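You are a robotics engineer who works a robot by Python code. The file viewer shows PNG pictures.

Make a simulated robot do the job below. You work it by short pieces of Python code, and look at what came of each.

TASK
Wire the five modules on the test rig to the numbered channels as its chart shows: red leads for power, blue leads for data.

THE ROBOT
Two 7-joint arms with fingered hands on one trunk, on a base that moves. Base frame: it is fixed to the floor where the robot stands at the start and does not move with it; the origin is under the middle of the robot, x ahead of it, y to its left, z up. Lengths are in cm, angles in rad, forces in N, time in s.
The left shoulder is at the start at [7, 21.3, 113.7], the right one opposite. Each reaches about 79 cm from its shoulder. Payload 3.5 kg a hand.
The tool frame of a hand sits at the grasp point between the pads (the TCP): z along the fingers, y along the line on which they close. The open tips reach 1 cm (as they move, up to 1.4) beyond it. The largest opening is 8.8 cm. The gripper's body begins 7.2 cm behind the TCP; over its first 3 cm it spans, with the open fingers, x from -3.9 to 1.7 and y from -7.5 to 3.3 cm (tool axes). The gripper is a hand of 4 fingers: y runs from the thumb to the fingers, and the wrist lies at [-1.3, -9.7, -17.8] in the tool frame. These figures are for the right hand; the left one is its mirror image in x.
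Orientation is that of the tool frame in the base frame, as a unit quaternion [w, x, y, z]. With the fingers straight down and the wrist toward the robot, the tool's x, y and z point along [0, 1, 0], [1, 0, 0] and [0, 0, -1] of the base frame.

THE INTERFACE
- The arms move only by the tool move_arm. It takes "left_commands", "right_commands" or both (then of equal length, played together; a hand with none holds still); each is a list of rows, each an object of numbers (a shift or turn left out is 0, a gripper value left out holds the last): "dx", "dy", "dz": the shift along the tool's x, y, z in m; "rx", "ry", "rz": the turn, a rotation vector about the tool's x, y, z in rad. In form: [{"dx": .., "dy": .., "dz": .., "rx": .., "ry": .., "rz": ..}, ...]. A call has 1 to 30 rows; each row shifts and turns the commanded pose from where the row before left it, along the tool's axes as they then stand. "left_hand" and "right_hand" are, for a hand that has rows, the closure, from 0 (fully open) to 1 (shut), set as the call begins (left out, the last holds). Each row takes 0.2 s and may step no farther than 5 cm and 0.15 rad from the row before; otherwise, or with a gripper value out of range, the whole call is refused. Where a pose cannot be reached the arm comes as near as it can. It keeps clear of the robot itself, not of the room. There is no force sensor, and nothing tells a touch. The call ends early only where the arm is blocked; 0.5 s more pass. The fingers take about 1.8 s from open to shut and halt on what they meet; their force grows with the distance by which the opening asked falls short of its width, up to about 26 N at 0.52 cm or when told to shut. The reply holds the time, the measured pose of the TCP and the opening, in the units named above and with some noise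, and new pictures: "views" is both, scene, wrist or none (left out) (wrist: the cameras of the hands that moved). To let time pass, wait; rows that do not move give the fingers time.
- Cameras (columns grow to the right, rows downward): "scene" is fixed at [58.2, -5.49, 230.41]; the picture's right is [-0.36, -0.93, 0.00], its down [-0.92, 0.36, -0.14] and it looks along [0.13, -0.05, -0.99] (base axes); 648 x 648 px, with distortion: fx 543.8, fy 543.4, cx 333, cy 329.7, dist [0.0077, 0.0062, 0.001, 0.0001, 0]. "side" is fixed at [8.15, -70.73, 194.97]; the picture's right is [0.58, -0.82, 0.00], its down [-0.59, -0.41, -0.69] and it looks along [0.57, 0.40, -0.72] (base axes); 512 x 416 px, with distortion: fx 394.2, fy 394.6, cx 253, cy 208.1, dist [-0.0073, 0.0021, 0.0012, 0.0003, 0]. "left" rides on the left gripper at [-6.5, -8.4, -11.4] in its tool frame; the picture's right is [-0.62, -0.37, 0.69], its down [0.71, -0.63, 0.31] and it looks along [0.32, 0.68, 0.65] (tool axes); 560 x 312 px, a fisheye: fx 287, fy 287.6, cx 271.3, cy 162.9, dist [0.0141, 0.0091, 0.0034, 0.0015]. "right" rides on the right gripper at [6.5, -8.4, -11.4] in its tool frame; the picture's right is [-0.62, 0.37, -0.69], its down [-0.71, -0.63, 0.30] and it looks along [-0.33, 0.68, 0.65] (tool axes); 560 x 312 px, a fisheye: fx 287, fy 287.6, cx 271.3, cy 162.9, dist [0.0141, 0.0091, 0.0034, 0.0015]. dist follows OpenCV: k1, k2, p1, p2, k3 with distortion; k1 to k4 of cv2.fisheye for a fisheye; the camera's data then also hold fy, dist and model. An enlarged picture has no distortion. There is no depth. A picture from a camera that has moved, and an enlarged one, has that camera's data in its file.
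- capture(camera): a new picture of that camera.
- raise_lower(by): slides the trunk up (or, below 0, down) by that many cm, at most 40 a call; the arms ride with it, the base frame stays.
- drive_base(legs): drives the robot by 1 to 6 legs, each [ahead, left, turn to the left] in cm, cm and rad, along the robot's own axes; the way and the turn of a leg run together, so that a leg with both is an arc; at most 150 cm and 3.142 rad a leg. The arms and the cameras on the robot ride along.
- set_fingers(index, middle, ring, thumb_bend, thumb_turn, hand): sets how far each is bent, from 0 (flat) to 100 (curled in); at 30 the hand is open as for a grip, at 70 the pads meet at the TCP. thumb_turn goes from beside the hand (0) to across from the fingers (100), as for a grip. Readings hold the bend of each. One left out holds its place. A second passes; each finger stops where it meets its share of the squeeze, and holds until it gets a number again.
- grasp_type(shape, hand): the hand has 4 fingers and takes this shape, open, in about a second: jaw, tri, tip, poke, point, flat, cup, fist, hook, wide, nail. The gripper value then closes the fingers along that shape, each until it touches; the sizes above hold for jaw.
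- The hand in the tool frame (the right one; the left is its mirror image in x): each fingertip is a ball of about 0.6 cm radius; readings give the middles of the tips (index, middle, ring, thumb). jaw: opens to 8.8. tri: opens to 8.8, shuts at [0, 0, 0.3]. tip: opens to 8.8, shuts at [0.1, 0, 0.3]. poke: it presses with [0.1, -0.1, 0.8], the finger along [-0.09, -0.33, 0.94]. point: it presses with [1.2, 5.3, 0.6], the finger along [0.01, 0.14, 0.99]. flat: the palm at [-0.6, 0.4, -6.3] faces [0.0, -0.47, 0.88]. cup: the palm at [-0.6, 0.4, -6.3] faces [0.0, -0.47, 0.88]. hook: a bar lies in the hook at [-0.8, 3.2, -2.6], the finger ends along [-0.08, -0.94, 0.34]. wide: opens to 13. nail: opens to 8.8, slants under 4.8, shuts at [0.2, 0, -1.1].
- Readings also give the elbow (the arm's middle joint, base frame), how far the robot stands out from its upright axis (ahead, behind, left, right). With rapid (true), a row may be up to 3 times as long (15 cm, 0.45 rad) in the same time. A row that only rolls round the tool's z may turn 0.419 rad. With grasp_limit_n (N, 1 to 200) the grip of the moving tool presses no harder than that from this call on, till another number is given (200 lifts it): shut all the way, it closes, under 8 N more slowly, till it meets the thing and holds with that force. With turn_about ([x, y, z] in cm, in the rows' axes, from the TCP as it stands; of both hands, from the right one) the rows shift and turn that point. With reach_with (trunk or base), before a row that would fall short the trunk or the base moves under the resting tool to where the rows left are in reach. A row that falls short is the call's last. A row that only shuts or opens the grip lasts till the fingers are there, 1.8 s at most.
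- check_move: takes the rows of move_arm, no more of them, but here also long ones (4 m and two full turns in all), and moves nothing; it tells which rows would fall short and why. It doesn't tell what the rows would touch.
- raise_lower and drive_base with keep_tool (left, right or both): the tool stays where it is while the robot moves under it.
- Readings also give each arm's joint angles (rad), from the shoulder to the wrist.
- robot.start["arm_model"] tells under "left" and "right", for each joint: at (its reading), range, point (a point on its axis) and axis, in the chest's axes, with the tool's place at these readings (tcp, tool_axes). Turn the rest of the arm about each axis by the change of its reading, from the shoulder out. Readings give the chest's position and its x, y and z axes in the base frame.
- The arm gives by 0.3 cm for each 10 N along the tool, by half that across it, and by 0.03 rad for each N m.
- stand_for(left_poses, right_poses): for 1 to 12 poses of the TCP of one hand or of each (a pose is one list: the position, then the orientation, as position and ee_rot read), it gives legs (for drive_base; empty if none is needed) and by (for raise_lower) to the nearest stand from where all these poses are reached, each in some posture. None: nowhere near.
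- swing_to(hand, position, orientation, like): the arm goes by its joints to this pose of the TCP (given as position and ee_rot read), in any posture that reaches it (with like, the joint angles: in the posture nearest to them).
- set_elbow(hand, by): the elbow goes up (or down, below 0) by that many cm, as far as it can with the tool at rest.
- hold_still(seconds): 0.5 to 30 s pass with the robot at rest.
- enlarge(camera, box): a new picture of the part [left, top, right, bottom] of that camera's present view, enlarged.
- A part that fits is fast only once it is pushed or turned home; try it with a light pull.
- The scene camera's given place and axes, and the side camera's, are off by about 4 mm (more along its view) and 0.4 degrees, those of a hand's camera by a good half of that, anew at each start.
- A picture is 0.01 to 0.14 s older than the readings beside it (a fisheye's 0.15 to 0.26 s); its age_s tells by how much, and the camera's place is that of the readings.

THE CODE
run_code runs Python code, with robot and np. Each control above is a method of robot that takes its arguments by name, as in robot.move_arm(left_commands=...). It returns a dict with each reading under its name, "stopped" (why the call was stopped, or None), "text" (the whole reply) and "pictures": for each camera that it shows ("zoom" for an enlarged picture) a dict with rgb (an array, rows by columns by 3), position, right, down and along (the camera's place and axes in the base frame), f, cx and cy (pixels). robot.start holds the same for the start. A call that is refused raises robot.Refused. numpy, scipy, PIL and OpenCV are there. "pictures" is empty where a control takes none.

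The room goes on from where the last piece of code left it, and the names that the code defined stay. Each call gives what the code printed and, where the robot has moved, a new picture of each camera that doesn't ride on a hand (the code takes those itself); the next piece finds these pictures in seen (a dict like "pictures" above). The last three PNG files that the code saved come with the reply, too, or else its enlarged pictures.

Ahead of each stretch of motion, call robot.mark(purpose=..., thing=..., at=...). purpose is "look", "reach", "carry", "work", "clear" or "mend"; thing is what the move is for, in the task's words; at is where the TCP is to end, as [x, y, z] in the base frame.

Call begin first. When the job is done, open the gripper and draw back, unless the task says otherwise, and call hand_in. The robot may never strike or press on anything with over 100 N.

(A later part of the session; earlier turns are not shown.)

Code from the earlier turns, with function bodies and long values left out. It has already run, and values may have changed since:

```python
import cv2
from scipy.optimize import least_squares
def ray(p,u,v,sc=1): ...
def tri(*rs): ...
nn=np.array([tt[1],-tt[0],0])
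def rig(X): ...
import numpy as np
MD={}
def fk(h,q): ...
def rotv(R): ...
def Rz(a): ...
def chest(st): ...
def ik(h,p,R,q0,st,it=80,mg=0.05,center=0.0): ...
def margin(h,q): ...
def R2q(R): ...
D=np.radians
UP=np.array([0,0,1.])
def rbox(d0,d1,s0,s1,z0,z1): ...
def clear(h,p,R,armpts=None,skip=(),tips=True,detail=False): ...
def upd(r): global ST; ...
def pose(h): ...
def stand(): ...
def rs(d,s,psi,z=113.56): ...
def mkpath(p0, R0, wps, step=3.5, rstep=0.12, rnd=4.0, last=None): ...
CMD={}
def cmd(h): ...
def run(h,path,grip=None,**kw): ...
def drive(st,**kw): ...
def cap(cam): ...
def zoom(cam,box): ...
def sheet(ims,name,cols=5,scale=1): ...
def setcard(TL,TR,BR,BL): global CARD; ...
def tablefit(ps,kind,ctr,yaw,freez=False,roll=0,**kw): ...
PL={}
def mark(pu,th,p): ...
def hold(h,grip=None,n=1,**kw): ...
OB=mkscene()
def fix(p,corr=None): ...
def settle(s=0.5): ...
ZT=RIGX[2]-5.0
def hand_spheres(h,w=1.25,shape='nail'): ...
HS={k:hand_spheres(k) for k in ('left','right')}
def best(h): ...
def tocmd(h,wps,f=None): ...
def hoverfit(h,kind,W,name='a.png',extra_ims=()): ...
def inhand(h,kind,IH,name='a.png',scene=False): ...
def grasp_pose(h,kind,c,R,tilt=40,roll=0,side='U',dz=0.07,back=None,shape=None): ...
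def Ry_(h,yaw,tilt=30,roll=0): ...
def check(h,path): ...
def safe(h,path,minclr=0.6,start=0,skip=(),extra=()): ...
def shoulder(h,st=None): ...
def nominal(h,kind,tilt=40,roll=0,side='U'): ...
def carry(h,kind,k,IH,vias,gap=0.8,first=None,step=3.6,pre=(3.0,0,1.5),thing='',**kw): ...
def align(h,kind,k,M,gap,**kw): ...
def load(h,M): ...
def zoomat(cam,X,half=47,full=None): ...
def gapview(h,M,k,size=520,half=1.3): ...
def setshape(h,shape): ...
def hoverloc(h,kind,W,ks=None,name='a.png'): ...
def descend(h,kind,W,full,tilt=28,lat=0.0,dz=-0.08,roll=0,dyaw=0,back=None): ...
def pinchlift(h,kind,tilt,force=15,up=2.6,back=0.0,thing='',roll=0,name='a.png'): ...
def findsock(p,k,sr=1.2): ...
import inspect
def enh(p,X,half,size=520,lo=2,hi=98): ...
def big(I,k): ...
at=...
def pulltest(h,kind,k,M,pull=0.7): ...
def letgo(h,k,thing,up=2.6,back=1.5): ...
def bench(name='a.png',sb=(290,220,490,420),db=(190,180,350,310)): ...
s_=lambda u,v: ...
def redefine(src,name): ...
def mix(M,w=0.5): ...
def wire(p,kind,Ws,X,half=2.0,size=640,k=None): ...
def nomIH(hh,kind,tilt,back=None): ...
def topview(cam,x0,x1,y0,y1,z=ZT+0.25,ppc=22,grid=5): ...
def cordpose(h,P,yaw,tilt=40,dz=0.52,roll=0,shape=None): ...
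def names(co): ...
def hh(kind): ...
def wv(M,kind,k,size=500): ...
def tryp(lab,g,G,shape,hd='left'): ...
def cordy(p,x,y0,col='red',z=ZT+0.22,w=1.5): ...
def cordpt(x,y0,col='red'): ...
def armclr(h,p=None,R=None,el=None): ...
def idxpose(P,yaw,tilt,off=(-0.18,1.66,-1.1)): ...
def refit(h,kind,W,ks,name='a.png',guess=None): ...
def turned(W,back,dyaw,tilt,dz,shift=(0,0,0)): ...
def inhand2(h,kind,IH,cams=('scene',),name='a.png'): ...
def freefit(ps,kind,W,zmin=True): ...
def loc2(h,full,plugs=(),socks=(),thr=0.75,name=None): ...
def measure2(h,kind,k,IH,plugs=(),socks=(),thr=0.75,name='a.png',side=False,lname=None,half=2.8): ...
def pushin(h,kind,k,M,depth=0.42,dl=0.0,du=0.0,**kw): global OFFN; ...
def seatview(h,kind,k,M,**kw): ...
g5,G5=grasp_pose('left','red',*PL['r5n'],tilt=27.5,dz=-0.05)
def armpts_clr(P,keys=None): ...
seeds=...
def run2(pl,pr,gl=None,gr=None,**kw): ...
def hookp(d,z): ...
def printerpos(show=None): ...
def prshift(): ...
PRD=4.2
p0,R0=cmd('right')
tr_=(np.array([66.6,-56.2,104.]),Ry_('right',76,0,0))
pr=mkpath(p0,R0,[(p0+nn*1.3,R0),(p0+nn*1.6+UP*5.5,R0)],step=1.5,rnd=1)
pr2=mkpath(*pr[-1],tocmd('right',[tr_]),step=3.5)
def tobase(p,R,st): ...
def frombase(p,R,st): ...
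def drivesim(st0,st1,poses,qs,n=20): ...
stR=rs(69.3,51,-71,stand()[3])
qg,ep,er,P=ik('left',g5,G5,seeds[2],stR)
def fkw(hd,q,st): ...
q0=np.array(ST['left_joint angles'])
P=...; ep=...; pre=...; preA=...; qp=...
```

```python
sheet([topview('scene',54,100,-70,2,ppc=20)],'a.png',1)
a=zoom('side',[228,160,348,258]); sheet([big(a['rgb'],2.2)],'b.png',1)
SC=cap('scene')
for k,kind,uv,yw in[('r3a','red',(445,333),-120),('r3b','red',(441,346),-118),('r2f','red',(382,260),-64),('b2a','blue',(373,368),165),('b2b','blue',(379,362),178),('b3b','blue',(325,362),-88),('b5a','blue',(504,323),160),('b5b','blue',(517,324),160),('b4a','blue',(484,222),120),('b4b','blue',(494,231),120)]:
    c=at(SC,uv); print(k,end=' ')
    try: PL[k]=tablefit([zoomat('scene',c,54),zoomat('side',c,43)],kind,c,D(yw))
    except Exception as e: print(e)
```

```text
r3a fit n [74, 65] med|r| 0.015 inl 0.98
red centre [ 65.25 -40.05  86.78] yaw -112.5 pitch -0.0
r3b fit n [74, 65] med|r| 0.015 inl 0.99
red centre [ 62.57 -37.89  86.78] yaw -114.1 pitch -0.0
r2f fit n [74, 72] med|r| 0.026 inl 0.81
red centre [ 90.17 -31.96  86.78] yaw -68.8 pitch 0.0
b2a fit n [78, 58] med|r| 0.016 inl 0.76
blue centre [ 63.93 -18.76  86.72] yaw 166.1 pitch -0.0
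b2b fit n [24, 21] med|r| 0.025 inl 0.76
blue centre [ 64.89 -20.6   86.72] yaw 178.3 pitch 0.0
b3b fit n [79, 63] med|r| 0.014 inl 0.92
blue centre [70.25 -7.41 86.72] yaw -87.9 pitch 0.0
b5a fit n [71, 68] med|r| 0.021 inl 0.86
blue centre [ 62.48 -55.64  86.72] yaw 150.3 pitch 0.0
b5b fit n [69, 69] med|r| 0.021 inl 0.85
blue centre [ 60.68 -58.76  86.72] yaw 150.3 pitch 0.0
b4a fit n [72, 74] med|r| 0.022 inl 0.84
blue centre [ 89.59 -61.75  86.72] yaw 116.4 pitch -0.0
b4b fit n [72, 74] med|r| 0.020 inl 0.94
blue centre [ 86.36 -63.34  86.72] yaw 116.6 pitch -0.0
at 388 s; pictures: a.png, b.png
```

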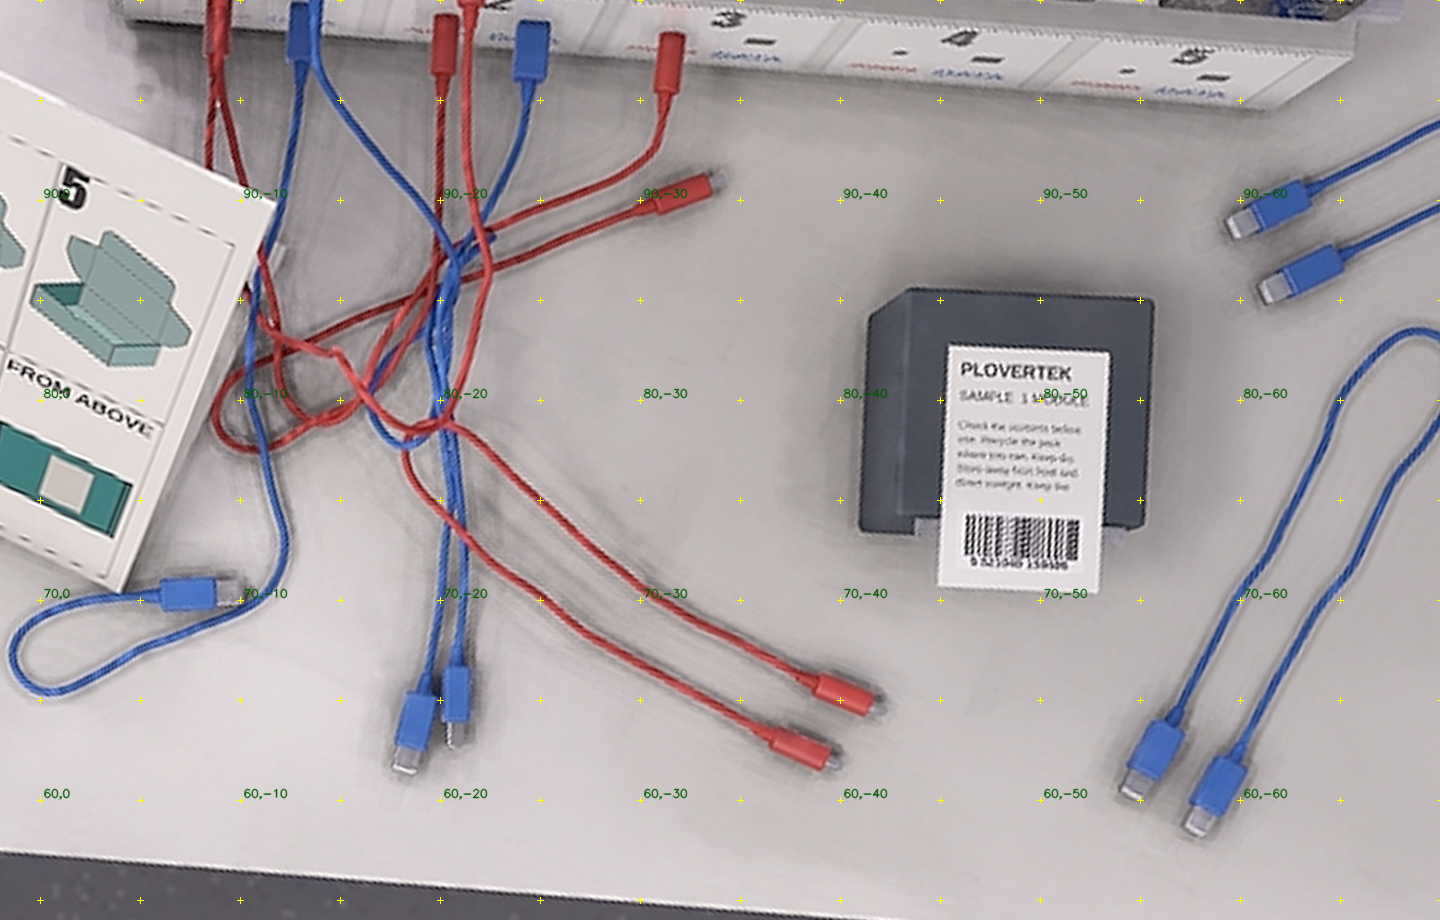

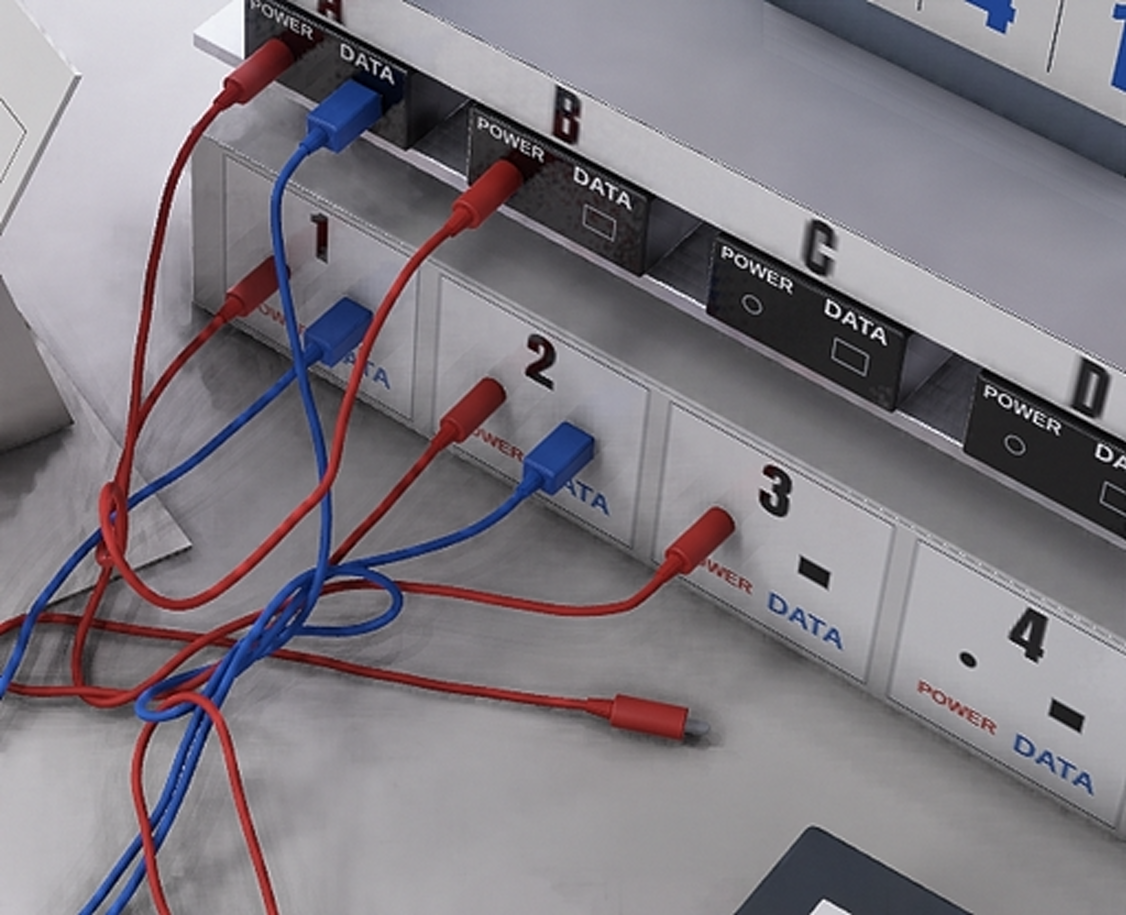

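```python
h='left'; pre=(g5+np.array([-1.5,14,8.]),G5); hov=(g5+UP*2.6,G5)
path=mkpath(*cmd(h),tocmd(h,[pre]),step=3.0); path2=mkpath(*path[-1],tocmd(h,[(g5+np.array([0,4,4.2]),G5),hov]),step=2.0)
try: safe(h,path+path2,minclr=0.6)
except Exception as e: print(e)
safe(h,path,minclr=2); run(h,path,grip=0.78); settle(); q=np.array(ST['left_joint angles']); print(q,ST['left_elbow'])
for t in [(g5+np.array([0,4,4.2]),G5),hov,(g5,G5)]:
    q,ep,er,P=ik(h,*t,q,stand()); print(np.round(q,2),P[3],armpts_clr(P))
```

```text
left 20 rows; worst clr (0.79, 'card', 19) min margin 0.16 max err 0.00 q [ 1.94  0.54 -0.91  1.23 -0.61  0.19  0.97] elbow [ 80.89  31.67 120.63]
every row is in reach
left 10 rows; worst clr (5.98, 'card', 9) min margin 0.16 max err 0.00 q [ 2.25  0.67 -1.25  1.5  -0.9   0.22  0.6 ] elbow [ 82.12  38.36 126.34]
every row is in reach
left t=390.3 at [111.01  34.83  93.64] err [-0.12 -0.04 -0.01] rot err deg [ 0.04  0.22 -0.03] open 2.01
[ 2.4   0.71 -1.18  1.53 -0.76  0.14  0.49] [81.9, 41.02, 128.1]
[ 2.18  0.69 -0.84  1.34 -0.52  0.12  0.67] [ 82.45  36.8  124.33] (3.0, 'card')
[ 2.08  0.66 -0.72  1.25 -0.44  0.1   0.75] [ 82.27  34.97 122.52] (-0.5, 'card')
[ 2.    0.69 -0.66  1.21 -0.42  0.13  0.75] [ 82.81  34.83 120.57] (-0.9, 'card')
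at 391 s; pictures: scene, side
```

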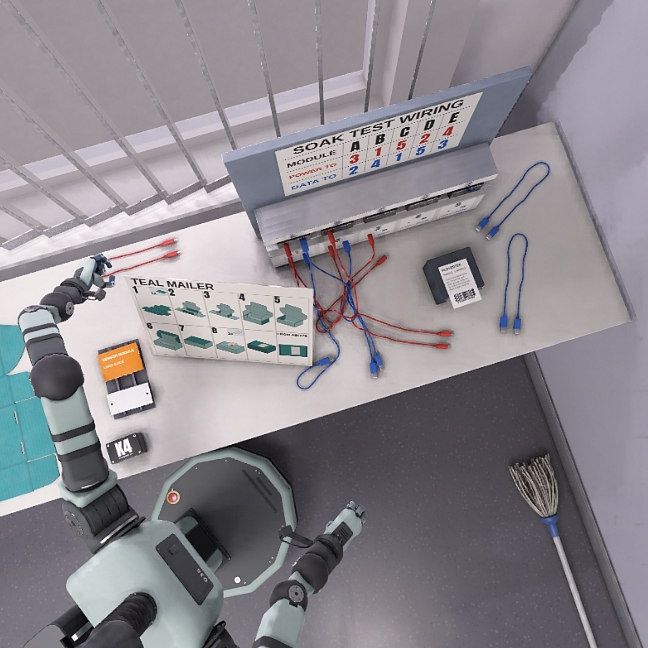

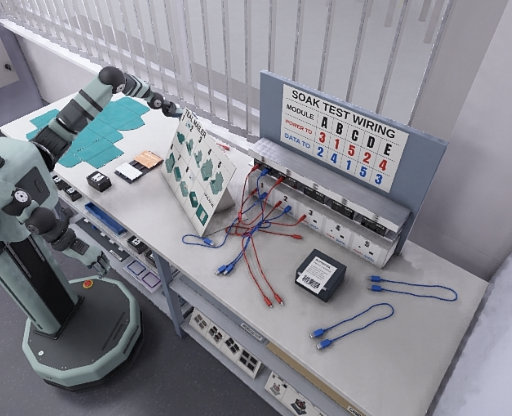

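```python
q0=np.array(ST['left_joint angles']); st=stand()
def swivel(hd,p,R,q0,st,ang):
    # posture with the elbow turned by ang (deg) from the top about the shoulder-wrist line
    def res(q):
        pp,RR_,P=fkw(hd,q,st); a=P[5]-P[1]; a/=np.linalg.norm(a); u=UP-a*(a@UP); u/=np.linalg.norm(u); l=np.cross(u,a); e=P[3]-P[1]
        return np.r_[pp-p,rotv(R.T@RR_)*30,(np.degrees(np.arctan2(e@l,e@u))-ang)*0.1]
    rg=MD[hd]['rg']; s=least_squares(res,np.clip(q0,rg[:,0]+0.03,rg[:,1]-0.03),bounds=(rg[:,0]+0.02,rg[:,1]-0.02)); return s.x,np.abs(s.fun).max()
for off,ang in[((0,8,8.),20),((0,8,8.),35),((0,6,7.),35),((0,6,7.),50)]:
    t=(g5+np.array(off),G5); q1=q0
    for a_ in np.linspace(-15,ang,5): q1,e=swivel(h,*t,q1,st,a_)
    print(off,ang,np.round(q1,2),'err %.2f'%e)
    for u in np.linspace(0.2,1,5):
        p,R,P=fkw(h,q0+(q1-q0)*u,st); print('   ',np.round(p,1),np.round(P[3]),clear(h,p,R,detail=True),armpts_clr(P))
    q=q1
    for t2 in[hov,(g5,G5)]: q,ep,er,P=ik(h,*t2,q,st); print('    then',np.round(q,2),np.round(P[3]),armpts_clr(P))
```

```text
(0, 8, 8.0) 20 [ 2.78  0.95 -0.74  1.46 -0.08 -0.05  0.15] err 0.00
    [111.7  34.   93.1] [ 82.  43. 128.] {'card': 5.3} (11.1, 'card')
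    [112.2  33.   92.7] [ 83.  44. 128.] {'card': 4.6} (10.4, 'card')
    [112.6  31.7  92.7] [ 83.  46. 128.] {'card': 3.8} (9.6, 'card')
    [112.7  30.3  93. ] [ 83.  48. 128.] {'card': 3.0} (8.7, 'card')
    [112.7  28.9  93.6] [ 83.  49. 128.] {'card': 2.3} (7.6, 'card')
    then [ 2.34  1.   -0.26  1.28  0.04  0.01  0.19] [ 85.  44. 122.] (0.9, 'card')
    then [ 2.23  1.02 -0.2   1.24  0.01  0.04  0.2 ] [ 86.  43. 121.] (1.0, 'card')
(0, 8, 8.0) 35 [ 2.95  1.06 -0.67  1.45  0.12 -0.05 -0.02] err 0.30
    [112.1  34.4  93. ] [ 83.  44. 128.] {'card': 5.6} (11.5, 'card')
    [112.8  33.4  92.5] [ 83.  46. 128.] {'card': 5.0} (10.9, 'card')
    [113.2  32.1  92.4] [ 83.  48. 128.] {'card': 4.3} (10.0, 'card')
    [113.2  30.6  92.8] [ 84.  50. 127.] {'card': 3.4} (8.9, 'card')
    [112.8  28.8  93.6] [ 84.  52. 126.] {'card': 2.3} (7.6, 'card')
    then [ 2.39  1.14 -0.07  1.27  0.22  0.03 -0.01] [ 86.  47. 121.] (1.3, 'card')
    then [ 2.25  1.14 -0.01  1.24  0.17  0.05  0.01] [ 86.  46. 119.] (1.4, 'card')
(0, 6, 7.0) 35 [ 2.88  1.1  -0.55  1.43  0.18 -0.02 -0.04] err 0.00
    [112.1  33.9  92.4] [ 83.  44. 128.] {'card': 5.3} (11.1, 'card')
    [112.8  32.5  91.6] [ 83.  46. 128.] {'table': 5.9, 'card': 4.5} (10.3, 'card')
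    [113.1  30.8  91.3] [ 84.  48. 127.] {'table': 5.6, 'card': 3.7} (9.0, 'card')
    [113.1  28.8  91.7] [ 84.  50. 126.] {'card': 3.1} (7.4, 'card')
    [112.7  26.9  92.6] [ 84.  52. 125.] {'card': 2.6} (5.9, 'card')
    then [ 2.39  1.15 -0.05  1.27  0.24  0.04 -0.03] [ 86.  47. 120.] (1.3, 'card')
    then [ 2.25  1.16  0.02  1.24  0.18  0.05 -0.01] [ 86.  46. 119.] (1.4, 'card')
(0, 6, 7.0) 50 [ 2.95  1.19 -0.47  1.39  0.32 -0.01 -0.16] err 0.71
    [112.3  34.   92.1] [ 83.  44. 128.] {'card': 5.3} (11.2, 'card')
    [113.3  32.5  91.2] [ 84.  47. 127.] {'table': 5.5, 'card': 4.7} (10.4, 'card')
    [113.7  30.6  90.9] [ 84.  49. 126.] {'table': 5.2, 'card': 4.1} (8.8, 'card')
    [113.6  28.6  91.4] [ 85.  51. 124.] {'table': 5.7, 'card': 3.6} (7.1, 'card')
    [113.   26.5  92.5] [ 85.  53. 123.] {'card': 2.9} (5.6, 'card')
    then [ 2.39  1.23  0.08  1.26  0.33  0.06 -0.14] [ 86.  48. 119.] (1.4, 'card')
    then [ 2.24  1.22  0.13  1.23  0.25  0.07 -0.1 ] [ 86.  47. 118.] (1.6, 'card')
at 391 s; pictures: none, as the robot has not moved
```

```python
t=(g5+np.array([0.3,6.5,7.]),G5); q1=q0
for a_ in np.linspace(-15,37,5): q1,e=swivel(h,*t,q1,st,a_)
print(q1,e)
r=robot.swing_to(hand=h,position=[float(x) for x in t[0]],orientation=[float(x) for x in R2q(t[1])],like=[float(x) for x in q1]); upd(r); CMD.pop(h,None); settle(); print(r['stopped'])
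q=np.array(ST['left_joint angles']); print(q,ST['left_elbow'],pose(h)[0],t[0])
for t2 in[hov,(g5,G5)]: q,ep,er,P=ik(h,*t2,q,st); print('    then',np.round(q,2),np.round(P[3]),armpts_clr(P))
sheet([zoomat('scene',[104,28,104],60)['rgb'],big(zoomat('side',[104,28,104],45)['rgb'],1.4)],'a.png',2)
```

```text
[ 2.92  1.13 -0.56  1.41  0.21 -0.03 -0.08] 1.1489476037240821e-12
None
[ 2.77  1.01 -0.63  1.42  0.01 -0.04  0.08] [83.75, 49.54, 125.93] [113.11  27.4   92.6 ] [113.    27.38  92.64]
    then [ 2.36  1.05 -0.2   1.28  0.11  0.02  0.12] [ 85.  45. 122.] (1.1, 'card')
    then [ 2.24  1.06 -0.13  1.24  0.07  0.04  0.13] [ 86.  44. 120.] (1.1, 'card')
at 393 s; pictures: scene, side, a.png
```

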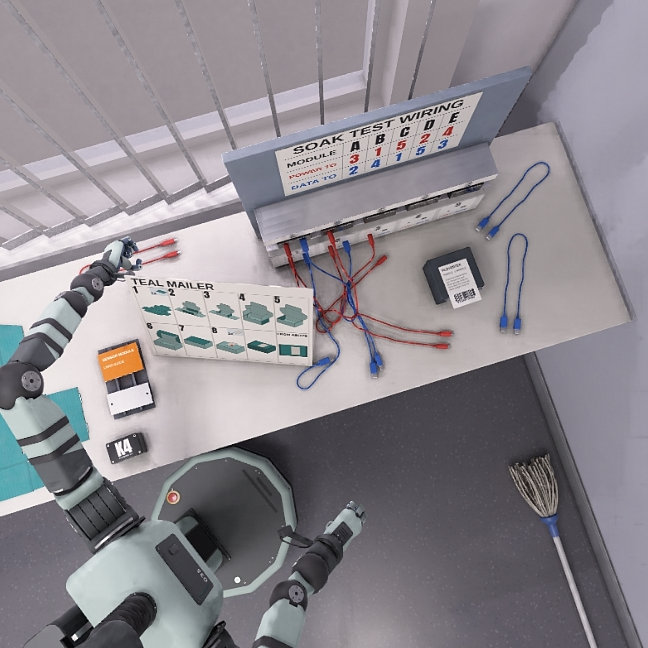

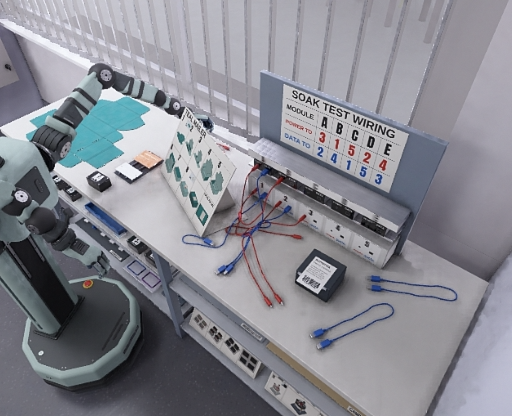

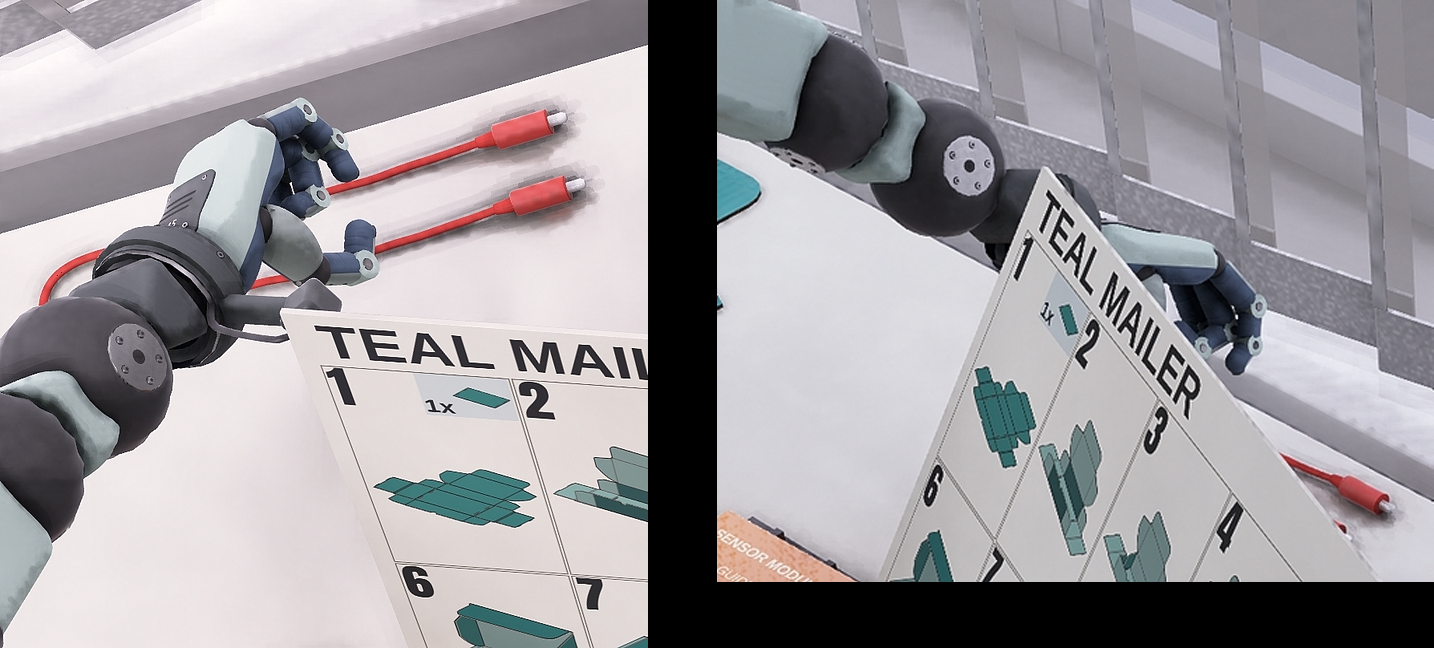

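```python
za=zoomat('scene',[104,28,104],60); zb=zoomat('side',[104,28,104],45)
print(tri(ray(fix(za),281,308),ray(fix(zb),(1045-717)/1.4,166/1.4)),CARD['TL'])
t1=(g5+np.array([0.2,3.5,3.4]),G5); path=mkpath(*cmd(h),tocmd(h,[t1]),step=1.6); print(check(h,path)); run(h,path)
r=robot.set_elbow(hand=h,by=-7); upd(r); settle(); q=np.array(ST['left_joint angles']); print(q,ST['left_elbow'],pose(h)[0],cmd(h)[0])
for t2 in[hov,(g5,G5)]: q,ep,er,P=ik(h,*t2,q,st); print('    then',np.round(q,2),np.round(P[3]),armpts_clr(P))
```

```text
(array([102.22,  27.24, 112.53]), [0.043, 0.043]) [102.    27.19 112.44]
every row is in reach
left t=394.4 at [112.85  24.43  88.96] err [-0.06  0.04 -0.1 ] rot err deg [-0.07  0.25  0.21] open 2.01
[ 2.81  1.42 -0.07  1.32  0.51  0.12 -0.38] [85.81, 53.7, 116.57] [112.79  24.3   88.97] [112.91  24.39  89.06]
    then [ 2.35  1.3   0.23  1.25  0.41  0.09 -0.24] [ 86.  49. 118.] (1.5, 'card')
    then [ 2.2   1.27  0.26  1.23  0.32  0.09 -0.19] [ 87.  48. 117.] (1.7, 'card')
at 396 s; pictures: scene, side, 1474_zoom.png, 1476_zoom.png
```

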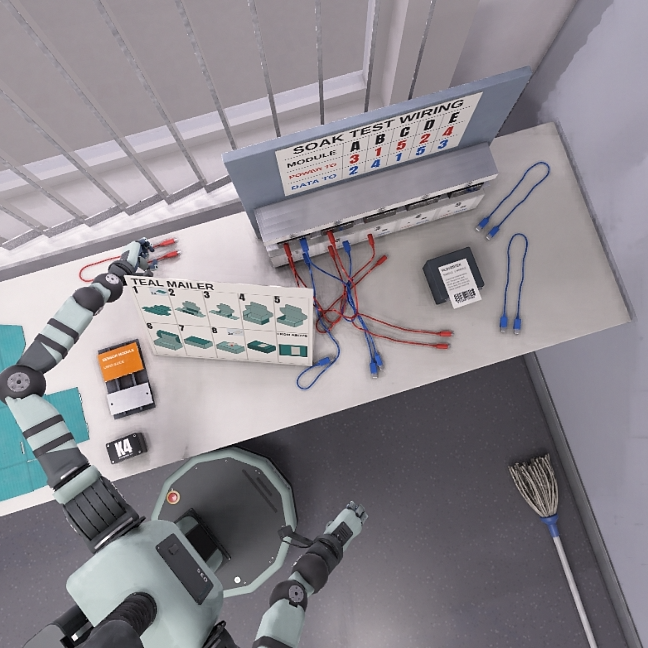

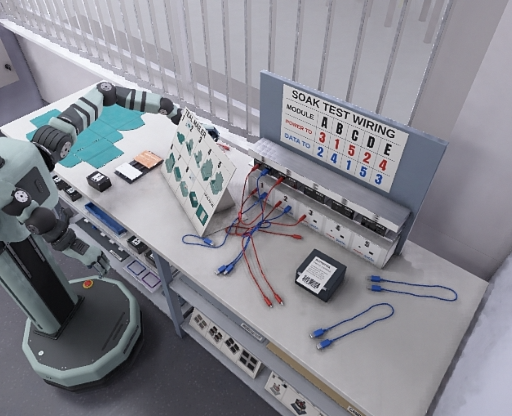

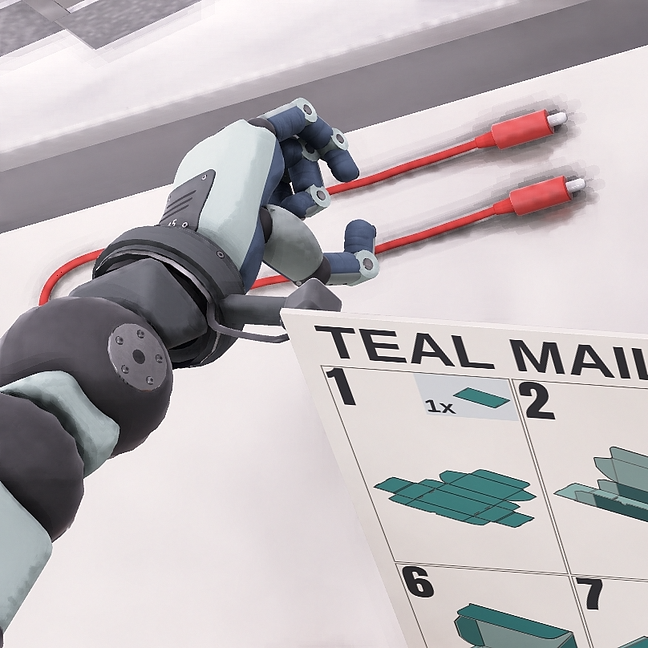

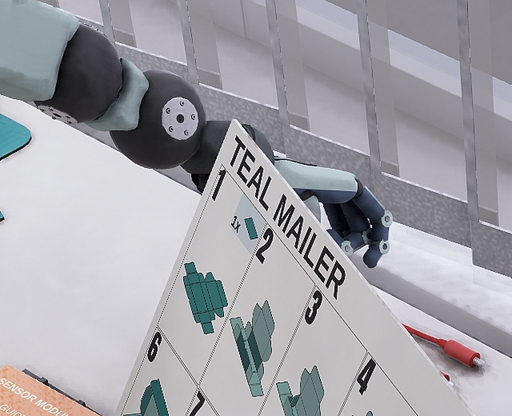

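```python
W=PL['r5n']; hov=(g5+UP*2.2,G5); path=mkpath(*cmd(h),tocmd(h,[hov]),step=1.0); print(check(h,path)); run(h,path); settle()
q=np.array(ST['left_joint angles']); print(ST['left_elbow'],armpts_clr(fkw(h,q,stand())[2]))
W,full=hoverfit(h,'red',W,extra_ims=[cv2.resize(zoomat('scene',[102,29,104],54)['rgb'],(560,560))])
```

```text
every row is in reach
left t=397.8 at [112.6   20.97  87.89] err [-0.2  -0.   -0.02] rot err deg [-0.    0.15  0.05] open 2.01
[86.11, 49.15, 118.17] (1.4, 'card')
fit n [58] med|r| 0.003 inl 1.00
camera shift [0.09 0.04 0.  ] prior [0.01 0.05 0.01] dyaw 0.2 tips in plug frame [array([-2.13,  1.65,  2.16]), array([-2.14, -1.69,  2.24])]
at 398 s; pictures: scene, side, a.png
```

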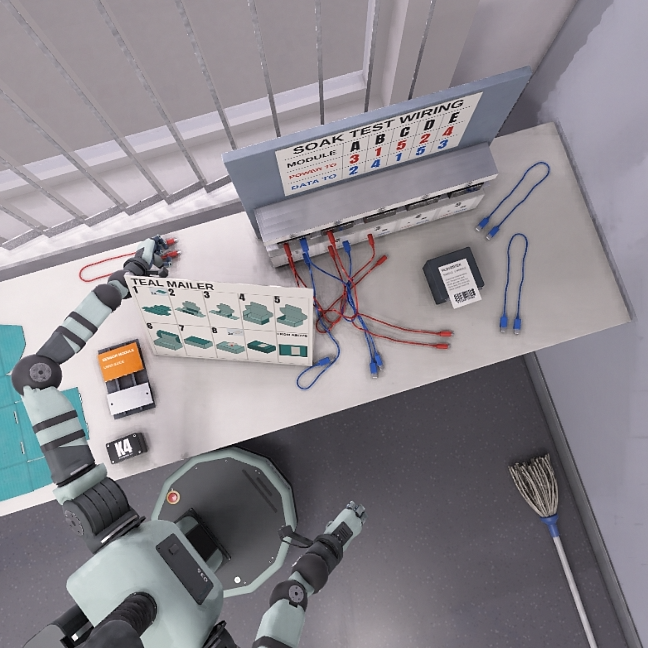

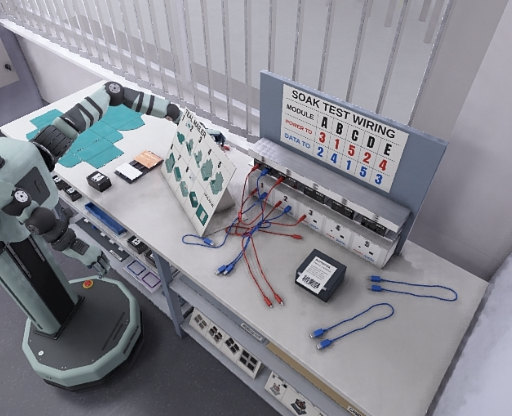

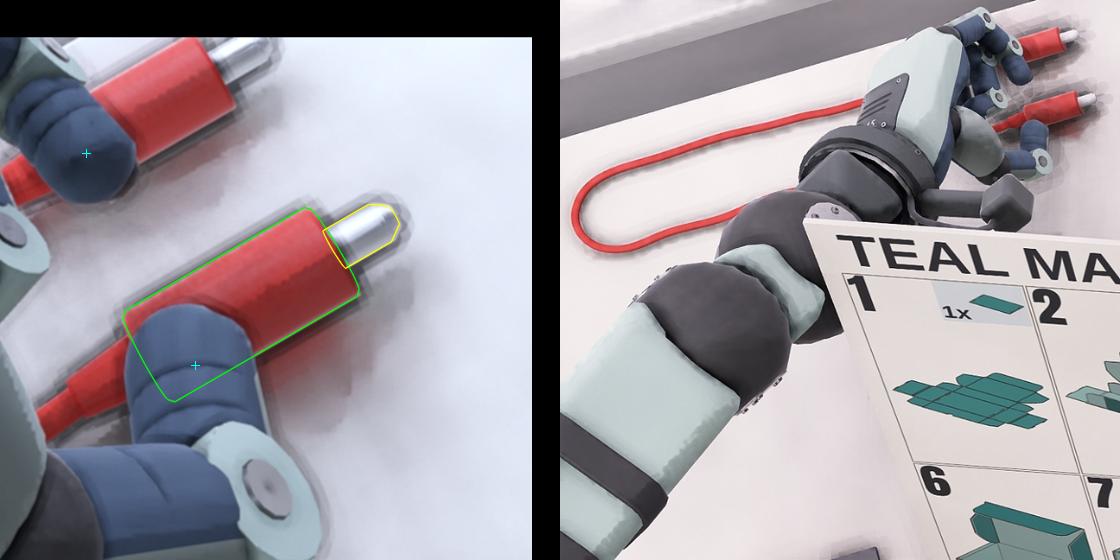

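```python
g,G=descend(h,'red',W,full,tilt=28,lat=-0.05,dz=-0.05,back=2.1,dyaw=-1.5)
hold(h,1.0,grasp_limit_n=5); p0,R0=cmd(h); mark('carry','red lead from behind the card',p0+UP*2.6)
run(h,[(p0+UP*2.6*t+np.array([0,2.0,0])*t*t,R0) for t in (0,0.2,0.5,0.8,1)],grip=1.0,grasp_limit_n=15); settle()
IH=inhand(h,'red',nominal(h,'red',28))[0]; print(ST['left_joint angles'],ST['left_elbow'])
```

```text
clr {'table': 0.3, 'card': 3.9, 'support': 3.1}
left t=399.6 at [112.79  21.01  85.68] err [ 0.07  0.06 -0.04] rot err deg [ 0.47 -0.04  0.1 ] open 2.01
open 0.91 tips [-0.3, 0.89, -0.99] [-0.18, -1.33, -1.22] None
left t=403.6 at [112.63  22.94  88.29] err [-0.09 -0.01 -0.03] rot err deg [ 0.47 -0.04  0.1 ] open 0.82
fit n [59] med|r| 0.002 inl 0.98
in hand: pinch at [-2.24  0.03 -0.07] tilt 27.0 yaw -2.0 roll 0.0 bias -0.009
[2.562, 1.407, 0.141, 1.293, 0.471, 0.11, -0.379] [86.25, 52.61, 116.45]
at 404 s; pictures: scene, side, a.png
```

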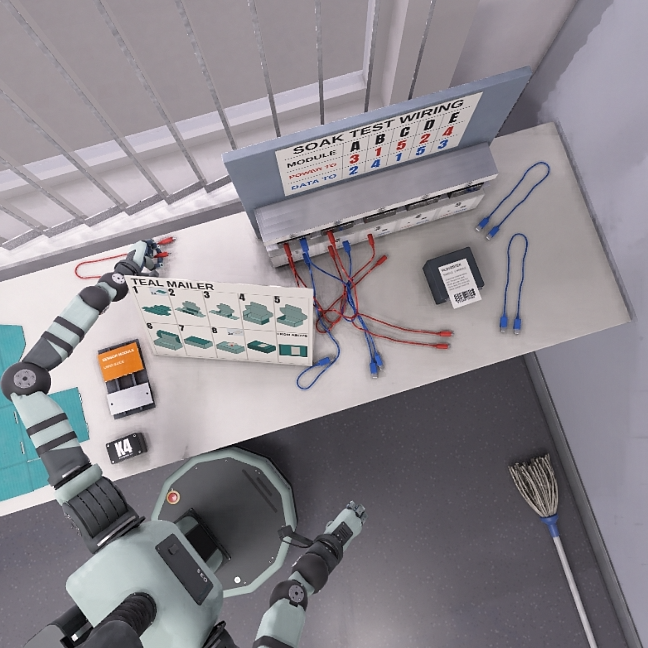

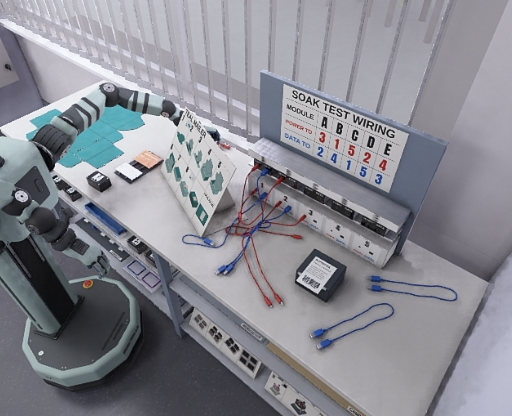

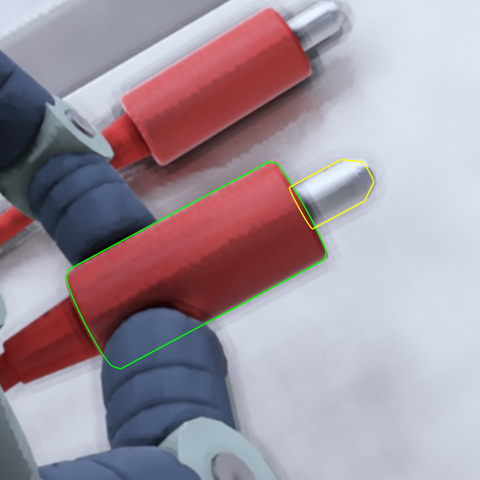

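```python
print({k:(v if np.size(v)<8 else '...') for k,v in robot.start.items() if k not in('pictures','arm_model','text')}.keys()); print(robot.start['text'][:1500])
def bestik(hd,p,R,st,n=14,seed=0,keys=None):
    rg=MD[hd]['rg']; rng=np.random.default_rng(seed); out=[]
    for i in range(n):
        q0=rg[:,0]+(rg[:,1]-rg[:,0])*rng.uniform(0.2,0.8,7); q0[0]=rng.uniform(0.8,2.4); q0[1]=rng.uniform(0,1.2)
        q,ep,er,P=ik(hd,p,R,q0,st)
        if ep<0.1 and er<0.01: out.append((round(float(np.min(margin(hd,q))),2),np.round(q,2),np.round(P[3]),armpts_clr(P)))
    out.sort(key=lambda x:-x[0]); return out
for stC in[(27,-34,0.3,113.6),(29,-24,0.1,113.6)]:
    for k in('r3a','r3b'):
        g,G=grasp_pose('right','red',*PL[k],tilt=27.5,dz=-0.05,shape='nail'); print(stC,k,*bestik('right',g,G,stC)[:3],sep='\n  ')
```

```text
dict_keys(['stopped', 'time', 'left_position', 'left_ee_rot', 'left_opening', 'left_shape', 'left_bend', 'left_fingertips', 'left_joint angles', 'left_elbow', 'right_position', 'right_ee_rot', 'right_opening', 'right_shape', 'right_bend', 'right_fingertips', 'right_joint angles', 'right_elbow', 'trunk travel left (down, up)', 'robot x, y, heading', 'stands out', 'chest position', 'chest axes'])
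time: 0.0
left_position: [55.18, 3.09, 110.7]
left_ee_rot: [-0.001, 0.707, 0.707, 0.001]
left_opening: 8.73
left_shape: jaw
left_bend: [30.0, 30.0, 30.0, 30.0, 97.0]
left_fingertips: [[-0.55, 4.99, 0.16], [0.92, 5.04, 0.35], [2.27, 4.96, -0.08], [-0.01, -5.0, 0.11]]
left_joint angles: [2.665, -0.037, 0.668, 1.607, 0.641, -0.415, 0.065]
left_elbow: [22.12, 18.05, 138.62]
right_position: [45.75, -32.63, 100.71]
right_ee_rot: [-0.001, 0.707, 0.707, 0.0]
right_opening: 8.75
right_shape: jaw
right_bend: [30.0, 30.0, 30.0, 30.0, 97.0]
right_fingertips: [[0.55, 4.92, 0.17], [-0.88, 5.06, 0.27], [-2.32, 5.12, 0.01], [0.01, -4.97, 0.12]]
right_joint angles: [2.777, 0.019, -0.571, 2.197, -0.466, -0.009, -0.339]
right_elbow: [19.81, -23.59, 140.57]
trunk travel left (down, up): [-70.0, 14.0]
robot x, y, heading: [-0.08, -0.19, 0.0]
stands out: [61.5, 26.5, 27.4, 38.9]
chest position: [0.38, -0.21, 113.56]
chest axes: [[1.0, 0.0, -0.0028], [0.0, 1.0, 0.0009], [0.0028, -0.0009, 1.0]]
(27, -34, 0.3, 113.6)
  r3a
  (0.34, array([ 1.93,  0.26,  0.68,  1.6 ,  0.94, -1.1 , -2.66]), array([ 68., -49., 122.]), (2.8, 'printer'))
  (0.31, array([ 1.91,  0.27,  0.72,  1.59,  1.01, -1.08, -2.7 ]), array([ 69., -50., 121.]), (2.8, 'printer'))
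  (0.21, array([ 2.05, -0.19, -0.19,  1.62, -0.85, -1.12, -1.66]), array([ 65., -39., 125.]), (2.8, 'printer'))
(27, -34, 0.3, 113.6)
  r3b
  (0.5, array([ 1.91,  0.28,  0.77,  1.68,  0.89, -1.04, -2.5 ]), array([ 69., -50., 121.]), (4.6, 'printer'))
  (0.48, array([ 1.89,  0.29,  0.8 ,  1.68,  0.95, -1.02, -2.53]), array([ 69., -50., 121.]), (4.6, 'printer'))
  (0.18, array([ 2.08, -0.22, -0.12,  1.7 , -0.81, -1.05, -1.63]), array([ 64., -38., 125.]), (4.6, 'printer'))
(29, -24, 0.1, 113.6)
  r3a
  (0.15, array([ 2.09, -0.25, -0.19,  1.68, -0.65, -1.15, -1.99]), array([ 64., -35., 125.]), (2.8, 'printer'))
  (0.12, array([ 1.96,  0.19,  0.6 ,  1.63,  1.  , -1.09, -2.88]), array([ 66., -45., 123.]), (2.8, 'printer'))
  (0.1, array([ 2.06, -0.3 , -0.3 ,  1.66, -0.84, -1.12, -1.89]), array([ 64., -34., 125.]), (2.8, 'printer'))
(29, -24, 0.1, 113.6)
  r3b
  (0.28, array([ 1.95,  0.24,  0.72,  1.73,  0.98, -1.02, -2.73]), array([ 66., -47., 122.]), (4.6, 'printer'))
  (0.24, array([ 1.92,  0.26,  0.77,  1.72,  1.07, -1.  , -2.76]), array([ 67., -47., 122.]), (4.6, 'printer'))
  (0.13, array([ 2.13, -0.27, -0.12,  1.78, -0.61, -1.08, -1.95]), array([ 63., -34., 126.]), (4.6, 'printer'))
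at 404 s; pictures: none, as the robot has not moved
```

```python
import inspect
names='sheet cap zoom zoomat fix ray tri projN tablefit overlay handfit nominal inhand hoverfit hoverloc grasp_pose Ry_ descend pinchlift carry handfor measure align press load gapview setshape hold settle mark mkpath run cmd best tpose tocmd check safe simulate planvia ik clear plugbox drive rs stand shoulder upd R2q at big enh topview bench wire wv loc2 measure2 pushin seatview pulltest letgo refit turned inhand2 freefit cordpose idxpose armclr armpts_clr fkw swivel bestik tobase frombase drivesim run2 prshift tryp rig unrig setcard hand_spheres'.split()
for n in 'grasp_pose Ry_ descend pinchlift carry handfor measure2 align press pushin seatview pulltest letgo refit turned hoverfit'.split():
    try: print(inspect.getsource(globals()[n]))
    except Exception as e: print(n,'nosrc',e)
ps=cap('scene'); pd=cap('side')
from PIL import Image
Image.fromarray(ps['rgb']).resize((1296,1296)).save('a.png'); Image.fromarray(pd['rgb']).resize((1280,1040)).save('b.png')
```

```text
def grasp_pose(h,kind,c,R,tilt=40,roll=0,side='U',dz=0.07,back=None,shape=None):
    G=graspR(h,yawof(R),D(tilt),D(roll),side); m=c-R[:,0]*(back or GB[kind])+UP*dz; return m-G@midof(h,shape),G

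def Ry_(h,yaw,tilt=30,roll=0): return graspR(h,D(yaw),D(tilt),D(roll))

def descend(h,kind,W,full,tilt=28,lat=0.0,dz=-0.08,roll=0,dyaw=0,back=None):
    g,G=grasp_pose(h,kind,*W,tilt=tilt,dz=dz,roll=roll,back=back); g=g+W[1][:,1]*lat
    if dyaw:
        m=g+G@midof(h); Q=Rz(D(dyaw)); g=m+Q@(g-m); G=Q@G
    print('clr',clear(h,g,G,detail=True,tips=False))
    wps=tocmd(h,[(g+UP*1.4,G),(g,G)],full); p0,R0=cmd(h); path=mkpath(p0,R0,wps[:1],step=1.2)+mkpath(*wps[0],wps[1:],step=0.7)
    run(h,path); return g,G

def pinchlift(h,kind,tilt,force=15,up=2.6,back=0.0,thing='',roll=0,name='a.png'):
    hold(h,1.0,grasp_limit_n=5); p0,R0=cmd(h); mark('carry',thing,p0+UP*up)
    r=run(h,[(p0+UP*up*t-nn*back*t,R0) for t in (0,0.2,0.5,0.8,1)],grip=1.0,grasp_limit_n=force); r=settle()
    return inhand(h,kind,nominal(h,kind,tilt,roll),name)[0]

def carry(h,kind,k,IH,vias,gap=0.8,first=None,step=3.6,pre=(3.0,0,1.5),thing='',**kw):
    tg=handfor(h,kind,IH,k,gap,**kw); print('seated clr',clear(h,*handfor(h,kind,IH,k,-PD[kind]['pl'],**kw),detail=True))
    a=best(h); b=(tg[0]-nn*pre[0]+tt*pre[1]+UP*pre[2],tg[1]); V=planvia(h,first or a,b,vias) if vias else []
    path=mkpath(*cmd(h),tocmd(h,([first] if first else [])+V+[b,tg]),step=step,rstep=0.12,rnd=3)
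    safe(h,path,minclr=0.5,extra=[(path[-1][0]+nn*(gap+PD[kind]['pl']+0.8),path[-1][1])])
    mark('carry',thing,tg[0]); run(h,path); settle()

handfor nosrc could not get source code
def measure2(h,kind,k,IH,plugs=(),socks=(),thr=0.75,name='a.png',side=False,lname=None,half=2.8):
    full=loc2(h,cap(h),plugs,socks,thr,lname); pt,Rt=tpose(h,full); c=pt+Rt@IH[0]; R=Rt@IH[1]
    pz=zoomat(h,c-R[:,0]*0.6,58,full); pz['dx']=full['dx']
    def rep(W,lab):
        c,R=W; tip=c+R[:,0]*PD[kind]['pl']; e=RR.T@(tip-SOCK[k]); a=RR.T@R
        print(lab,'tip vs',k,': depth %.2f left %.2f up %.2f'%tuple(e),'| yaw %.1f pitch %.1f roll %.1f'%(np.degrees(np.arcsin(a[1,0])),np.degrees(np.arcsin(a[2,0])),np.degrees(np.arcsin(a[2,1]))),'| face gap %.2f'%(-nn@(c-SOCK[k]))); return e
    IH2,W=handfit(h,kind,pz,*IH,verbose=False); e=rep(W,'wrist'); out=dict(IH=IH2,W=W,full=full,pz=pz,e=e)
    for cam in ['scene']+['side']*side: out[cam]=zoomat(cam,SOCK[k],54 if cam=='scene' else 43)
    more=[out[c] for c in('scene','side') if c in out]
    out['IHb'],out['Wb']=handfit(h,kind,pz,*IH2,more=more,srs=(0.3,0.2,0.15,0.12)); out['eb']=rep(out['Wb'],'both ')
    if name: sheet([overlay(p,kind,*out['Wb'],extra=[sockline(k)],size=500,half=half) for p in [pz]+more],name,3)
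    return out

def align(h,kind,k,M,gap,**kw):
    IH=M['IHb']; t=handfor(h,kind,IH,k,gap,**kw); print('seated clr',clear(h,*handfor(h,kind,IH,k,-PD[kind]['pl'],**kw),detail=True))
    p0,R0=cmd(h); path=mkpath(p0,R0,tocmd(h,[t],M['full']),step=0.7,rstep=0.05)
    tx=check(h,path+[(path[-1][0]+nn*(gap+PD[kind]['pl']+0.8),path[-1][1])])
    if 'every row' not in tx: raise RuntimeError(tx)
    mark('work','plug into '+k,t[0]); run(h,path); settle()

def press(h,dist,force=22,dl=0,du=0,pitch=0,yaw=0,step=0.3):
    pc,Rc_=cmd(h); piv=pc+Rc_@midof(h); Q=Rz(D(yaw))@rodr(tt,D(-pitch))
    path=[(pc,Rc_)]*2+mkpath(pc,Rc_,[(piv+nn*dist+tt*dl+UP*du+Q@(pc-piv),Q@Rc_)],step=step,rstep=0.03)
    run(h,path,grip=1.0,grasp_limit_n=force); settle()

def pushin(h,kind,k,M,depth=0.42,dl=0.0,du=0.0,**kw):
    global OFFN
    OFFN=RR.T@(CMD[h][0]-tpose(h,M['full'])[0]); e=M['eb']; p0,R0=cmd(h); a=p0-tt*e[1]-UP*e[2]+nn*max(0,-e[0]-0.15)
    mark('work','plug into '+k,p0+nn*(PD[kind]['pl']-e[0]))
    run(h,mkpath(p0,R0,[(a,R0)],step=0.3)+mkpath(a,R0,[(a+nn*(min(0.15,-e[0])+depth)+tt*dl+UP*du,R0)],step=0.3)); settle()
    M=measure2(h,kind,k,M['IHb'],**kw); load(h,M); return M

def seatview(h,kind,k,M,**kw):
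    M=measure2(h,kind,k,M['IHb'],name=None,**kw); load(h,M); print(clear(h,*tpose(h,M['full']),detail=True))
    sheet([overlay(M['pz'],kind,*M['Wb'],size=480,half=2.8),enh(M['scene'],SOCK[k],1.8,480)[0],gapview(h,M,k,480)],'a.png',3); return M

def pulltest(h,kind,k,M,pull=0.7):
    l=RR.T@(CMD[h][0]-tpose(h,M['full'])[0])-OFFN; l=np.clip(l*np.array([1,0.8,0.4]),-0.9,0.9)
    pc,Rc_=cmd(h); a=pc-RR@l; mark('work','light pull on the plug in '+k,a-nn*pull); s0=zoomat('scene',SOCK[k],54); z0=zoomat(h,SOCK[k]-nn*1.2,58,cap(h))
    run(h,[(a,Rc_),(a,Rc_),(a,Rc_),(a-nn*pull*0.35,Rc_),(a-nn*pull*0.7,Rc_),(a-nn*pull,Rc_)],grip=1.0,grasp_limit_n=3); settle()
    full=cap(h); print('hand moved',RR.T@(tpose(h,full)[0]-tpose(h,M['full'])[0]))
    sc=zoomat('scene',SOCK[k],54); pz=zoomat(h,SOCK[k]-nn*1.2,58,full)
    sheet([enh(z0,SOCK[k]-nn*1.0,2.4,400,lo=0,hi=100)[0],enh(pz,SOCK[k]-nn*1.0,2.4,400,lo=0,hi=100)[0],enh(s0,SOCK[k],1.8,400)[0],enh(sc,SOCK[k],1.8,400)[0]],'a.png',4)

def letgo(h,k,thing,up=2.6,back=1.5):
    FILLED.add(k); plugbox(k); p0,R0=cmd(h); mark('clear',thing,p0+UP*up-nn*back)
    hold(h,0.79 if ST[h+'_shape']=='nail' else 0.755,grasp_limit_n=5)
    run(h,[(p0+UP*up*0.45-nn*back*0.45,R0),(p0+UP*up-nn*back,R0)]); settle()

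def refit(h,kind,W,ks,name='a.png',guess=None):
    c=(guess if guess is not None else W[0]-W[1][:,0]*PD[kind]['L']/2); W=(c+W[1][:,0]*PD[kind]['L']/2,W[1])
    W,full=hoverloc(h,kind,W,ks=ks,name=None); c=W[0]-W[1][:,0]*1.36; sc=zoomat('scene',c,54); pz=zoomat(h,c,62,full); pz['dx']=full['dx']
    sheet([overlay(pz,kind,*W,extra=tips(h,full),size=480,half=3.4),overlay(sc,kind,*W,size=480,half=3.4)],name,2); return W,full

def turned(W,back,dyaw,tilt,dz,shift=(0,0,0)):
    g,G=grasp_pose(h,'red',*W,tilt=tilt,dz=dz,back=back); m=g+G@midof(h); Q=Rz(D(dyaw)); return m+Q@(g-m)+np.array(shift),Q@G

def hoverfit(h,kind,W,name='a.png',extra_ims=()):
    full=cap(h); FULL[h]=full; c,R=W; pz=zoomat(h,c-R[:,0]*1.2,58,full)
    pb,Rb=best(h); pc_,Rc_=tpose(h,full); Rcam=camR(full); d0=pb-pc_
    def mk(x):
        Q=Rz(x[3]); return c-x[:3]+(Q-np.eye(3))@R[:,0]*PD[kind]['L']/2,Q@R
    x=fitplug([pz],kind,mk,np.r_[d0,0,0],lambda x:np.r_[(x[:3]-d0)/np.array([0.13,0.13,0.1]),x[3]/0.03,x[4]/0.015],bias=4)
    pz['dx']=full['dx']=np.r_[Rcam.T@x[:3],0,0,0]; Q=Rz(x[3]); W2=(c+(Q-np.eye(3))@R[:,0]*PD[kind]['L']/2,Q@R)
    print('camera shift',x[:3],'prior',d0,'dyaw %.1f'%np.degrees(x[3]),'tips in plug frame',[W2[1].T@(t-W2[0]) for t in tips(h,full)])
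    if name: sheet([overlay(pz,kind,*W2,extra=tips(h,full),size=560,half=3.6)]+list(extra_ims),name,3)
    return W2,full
at 404 s; pictures: a.png, b.png
```

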